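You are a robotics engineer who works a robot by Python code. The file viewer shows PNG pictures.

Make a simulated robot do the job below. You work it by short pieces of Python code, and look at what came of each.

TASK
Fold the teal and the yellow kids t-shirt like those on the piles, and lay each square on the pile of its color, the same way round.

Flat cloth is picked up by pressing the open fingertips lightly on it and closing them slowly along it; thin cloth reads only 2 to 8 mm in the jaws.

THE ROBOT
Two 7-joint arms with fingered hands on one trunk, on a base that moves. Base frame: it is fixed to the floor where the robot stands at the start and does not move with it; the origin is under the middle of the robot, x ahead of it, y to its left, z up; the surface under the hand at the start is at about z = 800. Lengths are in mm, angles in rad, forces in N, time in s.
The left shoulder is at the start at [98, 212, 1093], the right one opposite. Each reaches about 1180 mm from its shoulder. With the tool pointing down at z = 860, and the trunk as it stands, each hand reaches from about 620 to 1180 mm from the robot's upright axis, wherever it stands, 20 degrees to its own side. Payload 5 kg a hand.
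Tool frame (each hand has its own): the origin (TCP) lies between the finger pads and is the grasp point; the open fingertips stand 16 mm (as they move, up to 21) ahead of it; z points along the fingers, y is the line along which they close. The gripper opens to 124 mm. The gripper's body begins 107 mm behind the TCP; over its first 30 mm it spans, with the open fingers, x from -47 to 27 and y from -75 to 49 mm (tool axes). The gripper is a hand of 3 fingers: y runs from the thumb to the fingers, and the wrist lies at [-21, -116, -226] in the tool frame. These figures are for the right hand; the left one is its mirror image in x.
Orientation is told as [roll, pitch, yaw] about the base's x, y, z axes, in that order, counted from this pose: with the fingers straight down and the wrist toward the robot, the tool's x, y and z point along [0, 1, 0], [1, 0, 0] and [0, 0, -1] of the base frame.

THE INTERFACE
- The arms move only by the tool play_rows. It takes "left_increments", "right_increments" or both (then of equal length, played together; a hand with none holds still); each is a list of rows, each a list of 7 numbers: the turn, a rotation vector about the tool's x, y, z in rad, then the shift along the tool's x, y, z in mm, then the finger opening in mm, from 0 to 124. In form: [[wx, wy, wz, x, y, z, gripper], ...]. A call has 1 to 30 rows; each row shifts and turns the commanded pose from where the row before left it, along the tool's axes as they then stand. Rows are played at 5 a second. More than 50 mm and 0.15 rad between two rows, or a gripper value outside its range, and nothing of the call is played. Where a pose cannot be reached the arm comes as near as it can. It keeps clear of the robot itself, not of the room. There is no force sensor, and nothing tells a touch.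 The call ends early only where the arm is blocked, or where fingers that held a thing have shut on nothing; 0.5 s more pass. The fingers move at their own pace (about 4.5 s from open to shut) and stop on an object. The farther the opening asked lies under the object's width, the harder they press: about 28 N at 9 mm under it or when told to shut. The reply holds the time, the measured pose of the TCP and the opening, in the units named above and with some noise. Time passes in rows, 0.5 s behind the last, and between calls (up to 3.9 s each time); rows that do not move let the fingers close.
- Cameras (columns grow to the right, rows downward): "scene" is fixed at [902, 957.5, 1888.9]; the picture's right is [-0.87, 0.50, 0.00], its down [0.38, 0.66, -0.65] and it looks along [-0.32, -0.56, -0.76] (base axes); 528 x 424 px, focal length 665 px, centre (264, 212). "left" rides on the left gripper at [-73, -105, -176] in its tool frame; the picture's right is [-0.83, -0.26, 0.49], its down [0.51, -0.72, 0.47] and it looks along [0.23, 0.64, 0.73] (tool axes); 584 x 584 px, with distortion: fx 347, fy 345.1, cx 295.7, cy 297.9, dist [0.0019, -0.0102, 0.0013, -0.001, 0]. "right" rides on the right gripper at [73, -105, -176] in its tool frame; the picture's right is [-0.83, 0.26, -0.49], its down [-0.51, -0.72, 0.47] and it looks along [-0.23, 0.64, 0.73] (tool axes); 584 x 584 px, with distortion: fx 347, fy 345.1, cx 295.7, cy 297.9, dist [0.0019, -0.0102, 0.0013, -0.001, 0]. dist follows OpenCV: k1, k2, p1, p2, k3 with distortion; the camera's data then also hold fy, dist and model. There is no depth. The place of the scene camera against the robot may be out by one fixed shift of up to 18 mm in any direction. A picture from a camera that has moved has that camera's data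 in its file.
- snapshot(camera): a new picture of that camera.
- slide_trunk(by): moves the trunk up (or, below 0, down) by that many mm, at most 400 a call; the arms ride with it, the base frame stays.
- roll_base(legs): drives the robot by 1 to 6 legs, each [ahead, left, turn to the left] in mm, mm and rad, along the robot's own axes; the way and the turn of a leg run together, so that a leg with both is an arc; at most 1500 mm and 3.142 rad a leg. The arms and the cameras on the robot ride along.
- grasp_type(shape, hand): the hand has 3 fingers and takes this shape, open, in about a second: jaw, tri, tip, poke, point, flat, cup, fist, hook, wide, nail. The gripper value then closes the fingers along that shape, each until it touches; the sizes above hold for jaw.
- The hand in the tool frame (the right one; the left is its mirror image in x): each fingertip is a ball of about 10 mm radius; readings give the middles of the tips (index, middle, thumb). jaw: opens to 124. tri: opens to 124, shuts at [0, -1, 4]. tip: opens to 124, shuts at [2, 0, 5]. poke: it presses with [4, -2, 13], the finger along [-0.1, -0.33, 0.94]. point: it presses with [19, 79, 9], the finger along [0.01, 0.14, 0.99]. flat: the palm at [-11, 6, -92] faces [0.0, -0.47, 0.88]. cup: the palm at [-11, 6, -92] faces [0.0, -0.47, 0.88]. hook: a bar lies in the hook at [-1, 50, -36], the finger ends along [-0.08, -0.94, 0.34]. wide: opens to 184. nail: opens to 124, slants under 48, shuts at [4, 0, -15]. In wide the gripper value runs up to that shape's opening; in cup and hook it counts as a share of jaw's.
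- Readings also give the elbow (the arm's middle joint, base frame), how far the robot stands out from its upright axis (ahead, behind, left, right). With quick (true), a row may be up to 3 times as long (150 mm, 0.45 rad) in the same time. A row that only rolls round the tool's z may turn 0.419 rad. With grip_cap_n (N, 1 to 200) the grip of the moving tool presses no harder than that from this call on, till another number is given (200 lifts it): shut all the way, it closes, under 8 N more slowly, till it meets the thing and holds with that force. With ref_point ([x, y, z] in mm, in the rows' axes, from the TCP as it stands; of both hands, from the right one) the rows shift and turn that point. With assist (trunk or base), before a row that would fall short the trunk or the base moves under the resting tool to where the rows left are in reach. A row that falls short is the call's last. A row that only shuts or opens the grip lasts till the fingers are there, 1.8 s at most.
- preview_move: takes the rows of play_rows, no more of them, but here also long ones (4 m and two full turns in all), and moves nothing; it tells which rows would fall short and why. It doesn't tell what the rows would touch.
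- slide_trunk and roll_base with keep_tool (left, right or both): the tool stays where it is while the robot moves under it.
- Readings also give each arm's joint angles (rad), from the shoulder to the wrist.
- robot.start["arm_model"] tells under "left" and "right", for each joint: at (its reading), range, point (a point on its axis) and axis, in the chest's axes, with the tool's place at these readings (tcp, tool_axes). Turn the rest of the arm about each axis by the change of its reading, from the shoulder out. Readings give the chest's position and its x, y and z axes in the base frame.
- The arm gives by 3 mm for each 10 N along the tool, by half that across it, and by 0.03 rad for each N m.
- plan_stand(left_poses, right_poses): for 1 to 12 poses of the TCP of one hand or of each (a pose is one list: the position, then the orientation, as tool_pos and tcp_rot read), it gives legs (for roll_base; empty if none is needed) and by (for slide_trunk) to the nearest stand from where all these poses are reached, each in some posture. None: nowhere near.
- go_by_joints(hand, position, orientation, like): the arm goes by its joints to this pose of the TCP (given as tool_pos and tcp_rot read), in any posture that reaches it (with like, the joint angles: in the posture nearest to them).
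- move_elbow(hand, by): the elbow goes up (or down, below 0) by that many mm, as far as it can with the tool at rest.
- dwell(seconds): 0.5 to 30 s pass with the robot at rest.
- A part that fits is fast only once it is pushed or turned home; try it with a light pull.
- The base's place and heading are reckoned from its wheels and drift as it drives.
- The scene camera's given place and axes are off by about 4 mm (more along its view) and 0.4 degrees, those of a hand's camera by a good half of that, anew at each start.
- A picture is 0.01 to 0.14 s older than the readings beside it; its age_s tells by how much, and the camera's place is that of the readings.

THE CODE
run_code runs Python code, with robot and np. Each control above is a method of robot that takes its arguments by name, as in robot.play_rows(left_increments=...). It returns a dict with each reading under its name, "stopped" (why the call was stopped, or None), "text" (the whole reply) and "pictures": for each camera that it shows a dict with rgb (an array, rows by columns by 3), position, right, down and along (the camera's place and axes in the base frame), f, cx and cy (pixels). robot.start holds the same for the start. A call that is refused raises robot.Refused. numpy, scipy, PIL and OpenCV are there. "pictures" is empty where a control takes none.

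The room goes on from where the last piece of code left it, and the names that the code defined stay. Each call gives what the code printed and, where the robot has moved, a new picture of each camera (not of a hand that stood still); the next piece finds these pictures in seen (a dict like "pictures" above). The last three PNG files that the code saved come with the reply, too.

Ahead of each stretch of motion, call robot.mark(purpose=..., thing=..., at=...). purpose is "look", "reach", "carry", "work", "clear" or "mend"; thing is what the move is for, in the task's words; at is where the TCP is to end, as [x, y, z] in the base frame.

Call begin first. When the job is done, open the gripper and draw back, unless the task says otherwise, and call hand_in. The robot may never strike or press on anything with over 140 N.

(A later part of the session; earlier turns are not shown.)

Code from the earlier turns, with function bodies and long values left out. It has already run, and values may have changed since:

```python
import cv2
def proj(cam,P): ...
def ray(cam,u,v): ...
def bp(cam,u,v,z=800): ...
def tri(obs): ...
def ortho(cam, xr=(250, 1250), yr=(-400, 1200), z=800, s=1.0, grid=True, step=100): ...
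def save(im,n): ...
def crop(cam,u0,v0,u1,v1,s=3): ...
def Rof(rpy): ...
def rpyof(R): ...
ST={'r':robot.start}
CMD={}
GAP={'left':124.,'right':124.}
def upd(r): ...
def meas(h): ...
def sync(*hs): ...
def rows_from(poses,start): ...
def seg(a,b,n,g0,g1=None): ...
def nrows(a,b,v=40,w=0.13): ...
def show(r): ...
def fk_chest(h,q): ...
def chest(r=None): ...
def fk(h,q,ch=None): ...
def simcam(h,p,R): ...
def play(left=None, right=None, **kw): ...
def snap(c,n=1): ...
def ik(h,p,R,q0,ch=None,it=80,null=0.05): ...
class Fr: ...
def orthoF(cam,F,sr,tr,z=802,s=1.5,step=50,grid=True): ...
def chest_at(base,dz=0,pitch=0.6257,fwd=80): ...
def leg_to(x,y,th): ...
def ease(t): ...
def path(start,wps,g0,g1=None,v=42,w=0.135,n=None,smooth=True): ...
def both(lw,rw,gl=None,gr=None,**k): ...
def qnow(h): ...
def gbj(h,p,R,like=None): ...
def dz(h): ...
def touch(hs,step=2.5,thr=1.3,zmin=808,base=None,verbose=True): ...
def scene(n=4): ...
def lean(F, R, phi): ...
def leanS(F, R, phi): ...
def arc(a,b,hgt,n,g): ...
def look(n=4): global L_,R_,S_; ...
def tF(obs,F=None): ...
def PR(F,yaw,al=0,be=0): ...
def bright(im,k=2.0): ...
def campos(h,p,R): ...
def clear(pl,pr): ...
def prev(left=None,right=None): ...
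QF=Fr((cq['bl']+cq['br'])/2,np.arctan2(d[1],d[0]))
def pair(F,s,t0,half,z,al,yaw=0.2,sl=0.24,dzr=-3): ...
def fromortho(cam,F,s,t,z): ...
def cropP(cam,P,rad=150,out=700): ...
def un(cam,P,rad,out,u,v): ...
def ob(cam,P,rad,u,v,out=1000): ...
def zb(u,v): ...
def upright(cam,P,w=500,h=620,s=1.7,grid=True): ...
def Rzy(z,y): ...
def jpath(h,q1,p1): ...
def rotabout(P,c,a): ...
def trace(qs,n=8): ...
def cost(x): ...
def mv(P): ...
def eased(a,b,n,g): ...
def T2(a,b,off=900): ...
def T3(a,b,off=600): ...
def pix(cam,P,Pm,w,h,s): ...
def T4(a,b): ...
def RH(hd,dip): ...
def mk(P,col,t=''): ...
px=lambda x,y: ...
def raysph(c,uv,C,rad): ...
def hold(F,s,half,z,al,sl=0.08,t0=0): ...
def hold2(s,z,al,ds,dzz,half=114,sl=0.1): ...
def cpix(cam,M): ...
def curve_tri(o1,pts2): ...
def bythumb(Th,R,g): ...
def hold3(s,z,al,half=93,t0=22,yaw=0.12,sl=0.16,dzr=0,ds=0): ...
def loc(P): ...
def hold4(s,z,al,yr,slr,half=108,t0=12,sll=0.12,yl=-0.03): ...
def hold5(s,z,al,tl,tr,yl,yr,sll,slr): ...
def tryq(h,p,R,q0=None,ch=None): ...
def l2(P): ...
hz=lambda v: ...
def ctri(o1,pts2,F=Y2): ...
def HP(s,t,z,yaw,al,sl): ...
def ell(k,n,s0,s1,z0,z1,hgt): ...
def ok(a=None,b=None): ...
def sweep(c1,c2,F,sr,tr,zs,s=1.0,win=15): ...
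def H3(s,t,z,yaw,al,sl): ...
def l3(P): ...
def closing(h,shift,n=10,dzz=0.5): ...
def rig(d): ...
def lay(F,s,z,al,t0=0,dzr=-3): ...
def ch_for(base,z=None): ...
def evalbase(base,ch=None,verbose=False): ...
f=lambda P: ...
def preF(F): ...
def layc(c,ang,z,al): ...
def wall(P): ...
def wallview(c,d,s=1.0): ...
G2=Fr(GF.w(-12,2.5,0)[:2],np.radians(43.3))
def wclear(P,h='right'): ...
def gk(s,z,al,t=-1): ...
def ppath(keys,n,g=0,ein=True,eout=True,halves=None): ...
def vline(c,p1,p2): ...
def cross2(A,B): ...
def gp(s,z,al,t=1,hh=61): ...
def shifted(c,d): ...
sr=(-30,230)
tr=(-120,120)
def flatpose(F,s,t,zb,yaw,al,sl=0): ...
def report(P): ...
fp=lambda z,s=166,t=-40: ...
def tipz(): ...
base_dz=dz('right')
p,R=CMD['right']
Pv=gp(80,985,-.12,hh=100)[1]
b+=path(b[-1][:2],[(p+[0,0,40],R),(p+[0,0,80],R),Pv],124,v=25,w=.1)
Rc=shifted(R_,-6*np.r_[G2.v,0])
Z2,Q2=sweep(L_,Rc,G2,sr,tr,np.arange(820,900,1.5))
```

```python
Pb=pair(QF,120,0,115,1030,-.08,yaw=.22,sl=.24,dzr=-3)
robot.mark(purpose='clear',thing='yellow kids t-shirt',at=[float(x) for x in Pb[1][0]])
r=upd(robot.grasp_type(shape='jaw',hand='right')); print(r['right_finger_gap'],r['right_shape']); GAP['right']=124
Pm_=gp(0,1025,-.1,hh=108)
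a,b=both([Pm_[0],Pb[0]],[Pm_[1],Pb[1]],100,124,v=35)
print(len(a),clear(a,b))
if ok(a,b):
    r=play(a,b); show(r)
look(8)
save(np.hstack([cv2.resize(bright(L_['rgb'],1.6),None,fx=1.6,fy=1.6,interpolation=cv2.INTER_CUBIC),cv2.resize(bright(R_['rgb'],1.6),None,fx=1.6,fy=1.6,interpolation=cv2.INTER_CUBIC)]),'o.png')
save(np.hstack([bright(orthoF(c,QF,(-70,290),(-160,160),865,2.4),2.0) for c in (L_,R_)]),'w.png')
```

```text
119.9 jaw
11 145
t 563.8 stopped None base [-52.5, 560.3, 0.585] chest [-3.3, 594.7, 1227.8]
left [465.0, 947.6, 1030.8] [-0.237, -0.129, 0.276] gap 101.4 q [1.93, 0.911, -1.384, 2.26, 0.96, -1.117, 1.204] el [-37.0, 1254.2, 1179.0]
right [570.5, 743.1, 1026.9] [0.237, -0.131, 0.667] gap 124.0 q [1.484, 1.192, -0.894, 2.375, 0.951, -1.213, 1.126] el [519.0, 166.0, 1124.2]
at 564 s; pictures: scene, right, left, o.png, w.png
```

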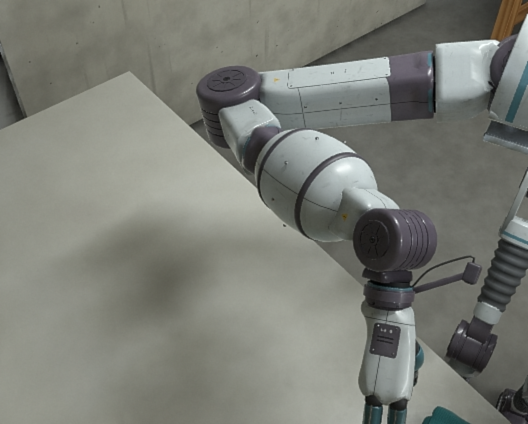

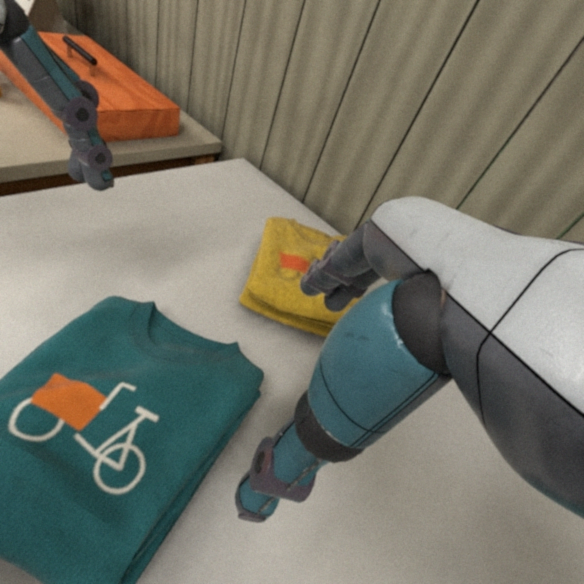

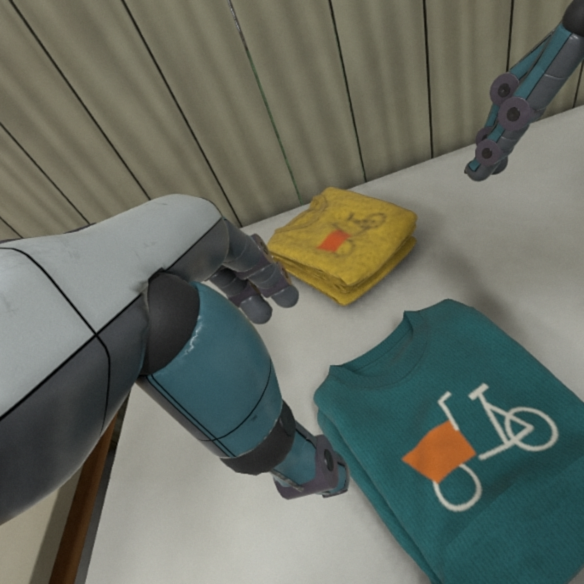

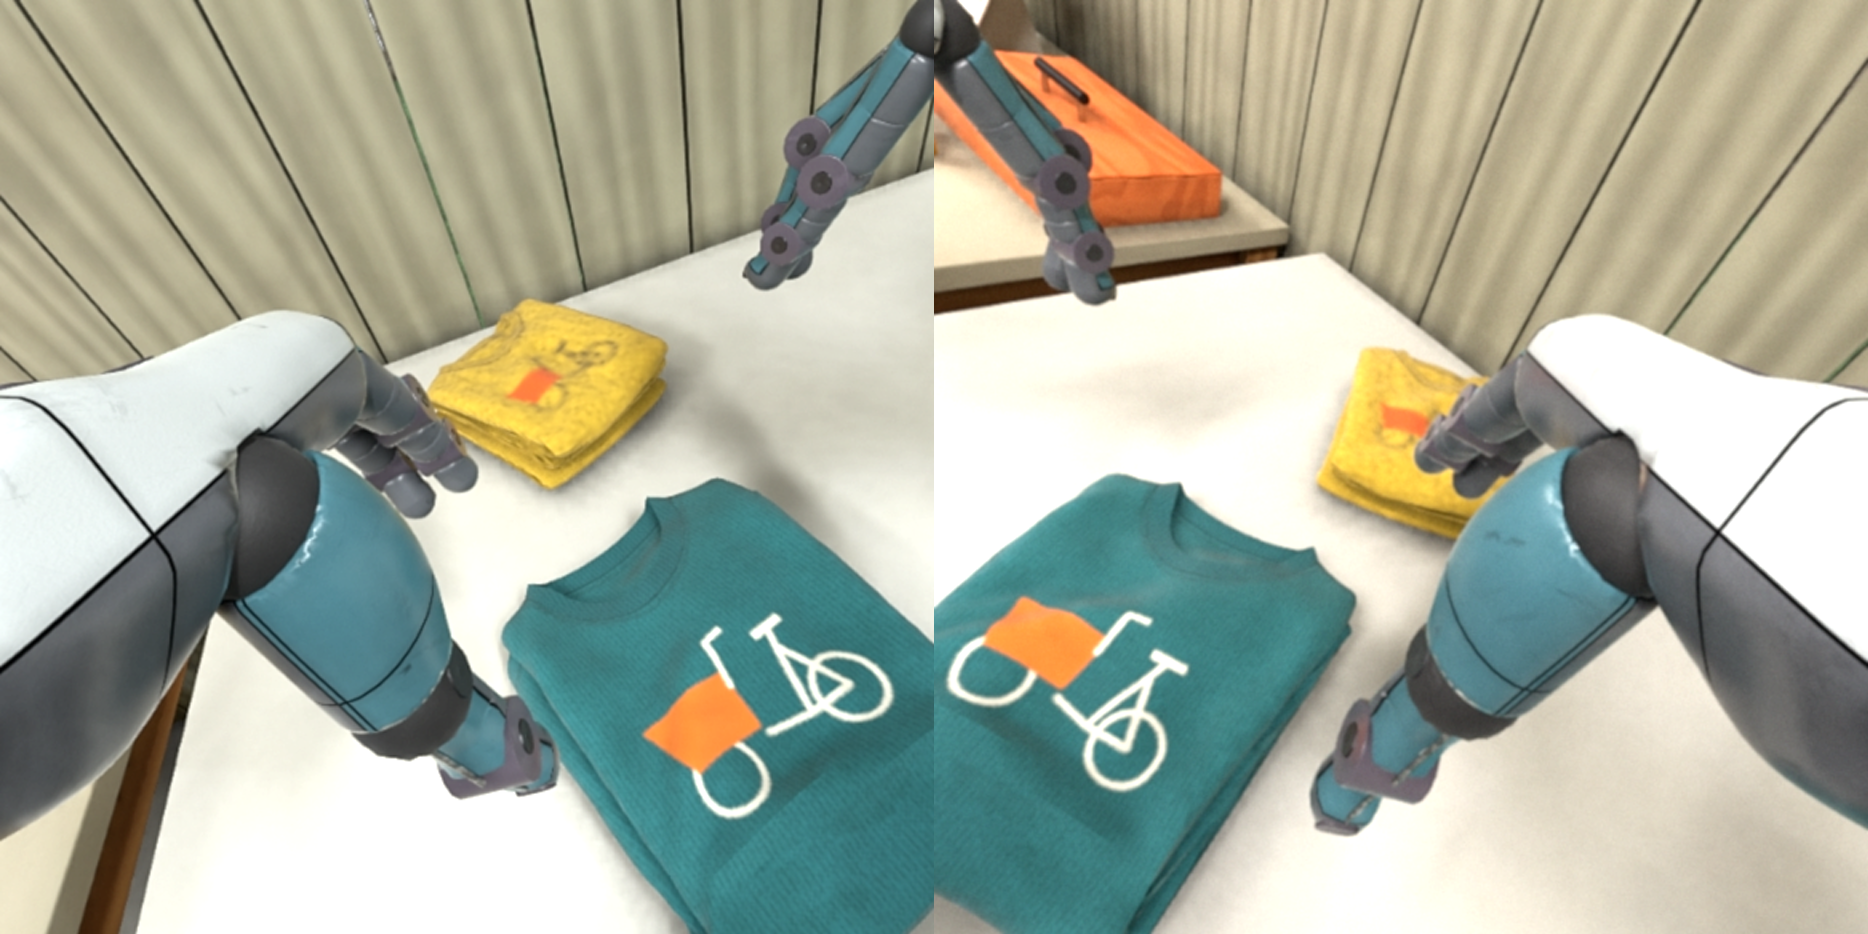

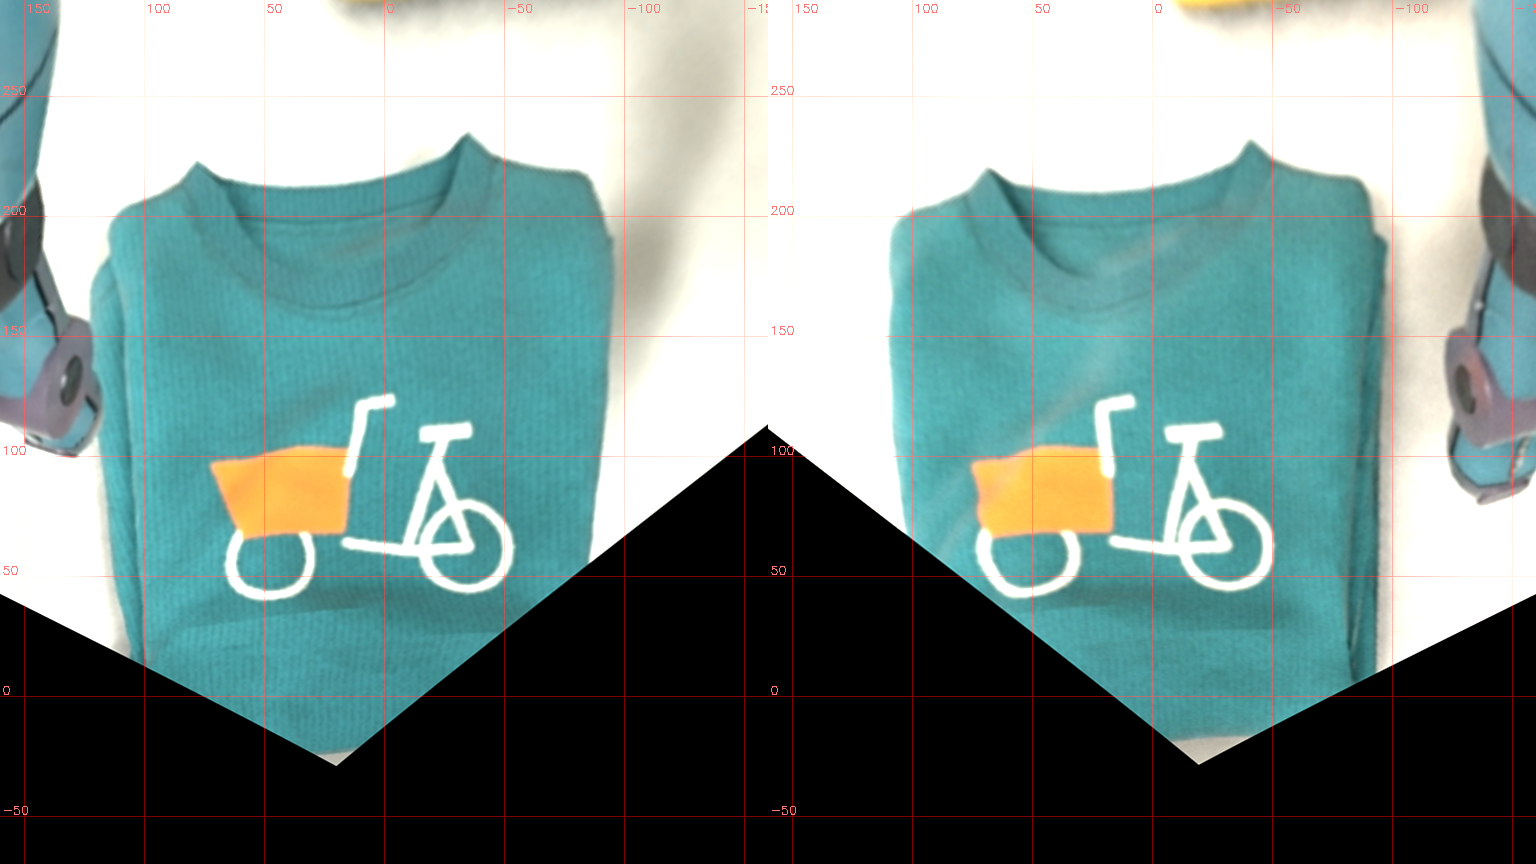

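```python
look(10)
a,_=cropP(L_,G2.w(95,0,845),140,900); b,_=cropP(R_,G2.w(95,0,845),140,900)
save(np.hstack([bright(a,1.35),bright(b,1.35)]),'o.png')
sr=(-30,250);tr=(-120,130)
Zt,Qt=sweep(L_,R_,QF,sr,tr,np.arange(830,900,1.5))
print('t   ',list(range(100,-91,-20)))
for s in range(220,-1,-20):
    print('%4d'%s,' '.join(('%4d'%(Zt[sr[1]-s,tr[1]-t]) if Qt[sr[1]-s,tr[1]-t]>0.55 else '   .') for t in range(100,-91,-20)))
```

```text
t    [100, 80, 60, 40, 20, 0, -20, -40, -60, -80]
 220  843  848  858  875  830  836  839  857  869  882
 200  852    .  857  882  858  857    .    .  873  863
 180    .  863  890  860    .  864    .    .    .  863
 160    .  879  863  866  866  872  878    .    .  863
 140    .  884  866    .    .  881    .  878    .  863
 120    .    .  867  867  881  881  878  876    .  861
 100    .  869  872  878  876  876  875  875    .  857
  80    .  872  873  867  867  872  873  870  869  854
  60    .    .  875  867  866  869  870  870  869    .
  40    .    .    .  873  869  869  867  870    .    .
  20    .    .    .    .    .    .    .    .    .    .
   0    .    .    .    .    .    .    .    .    .    .
at 564 s; pictures: o.png
```

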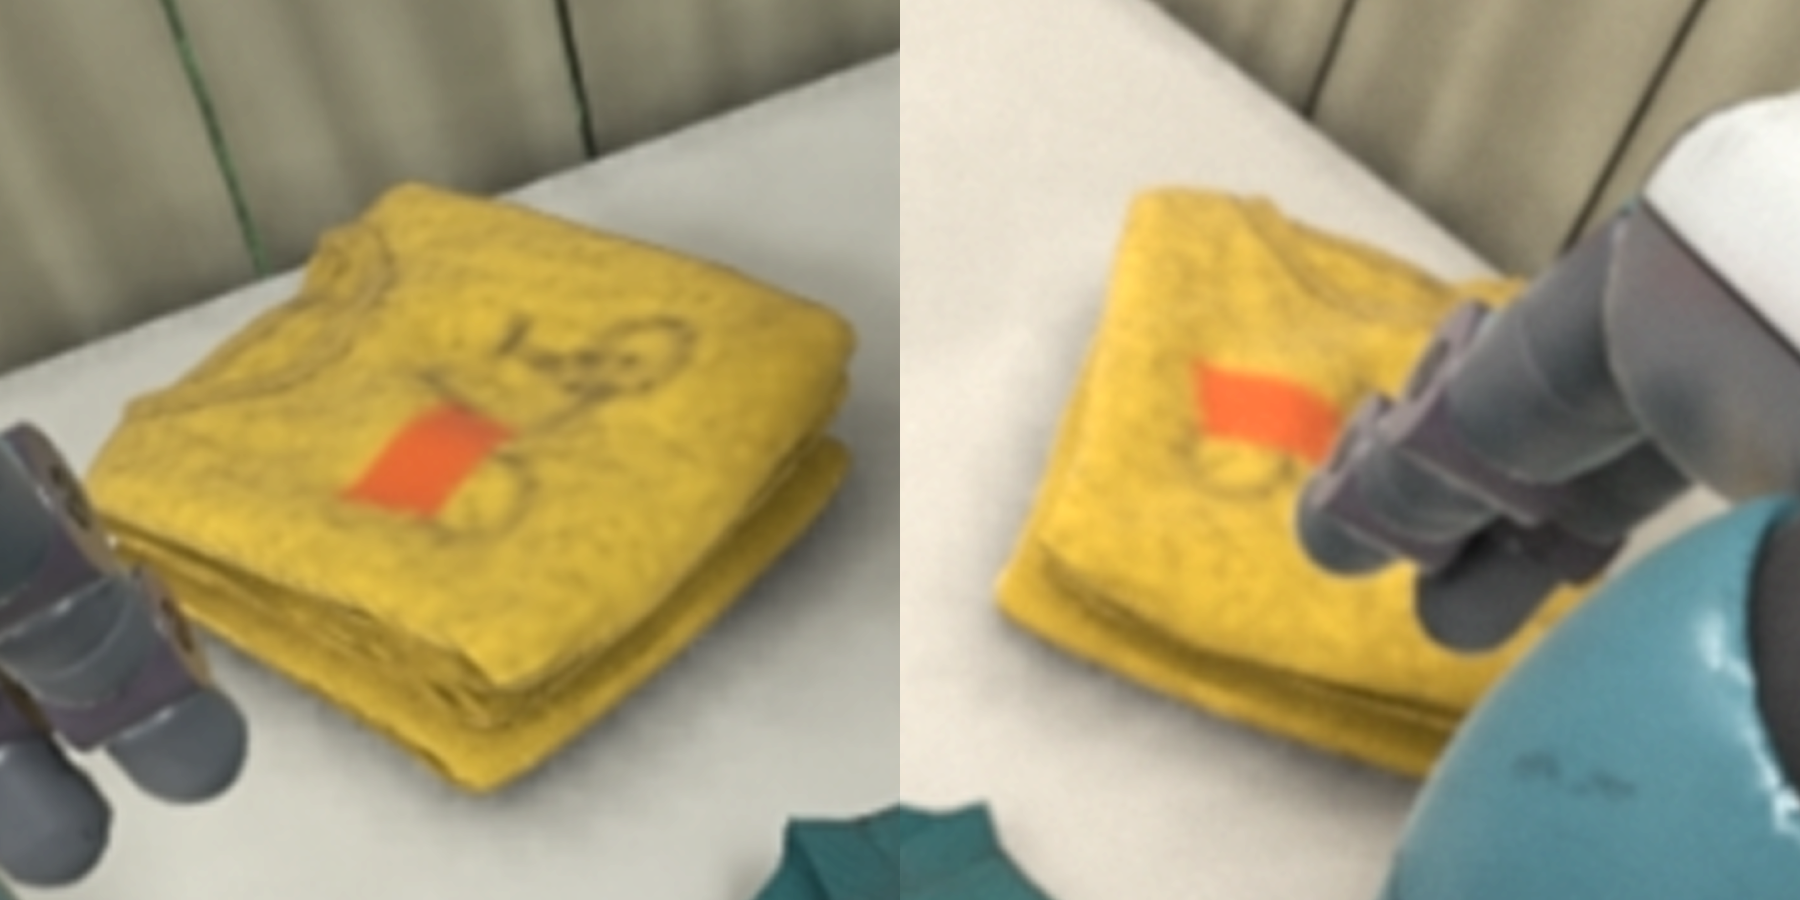

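Request:
hand_in()

```text
Handed in.
```

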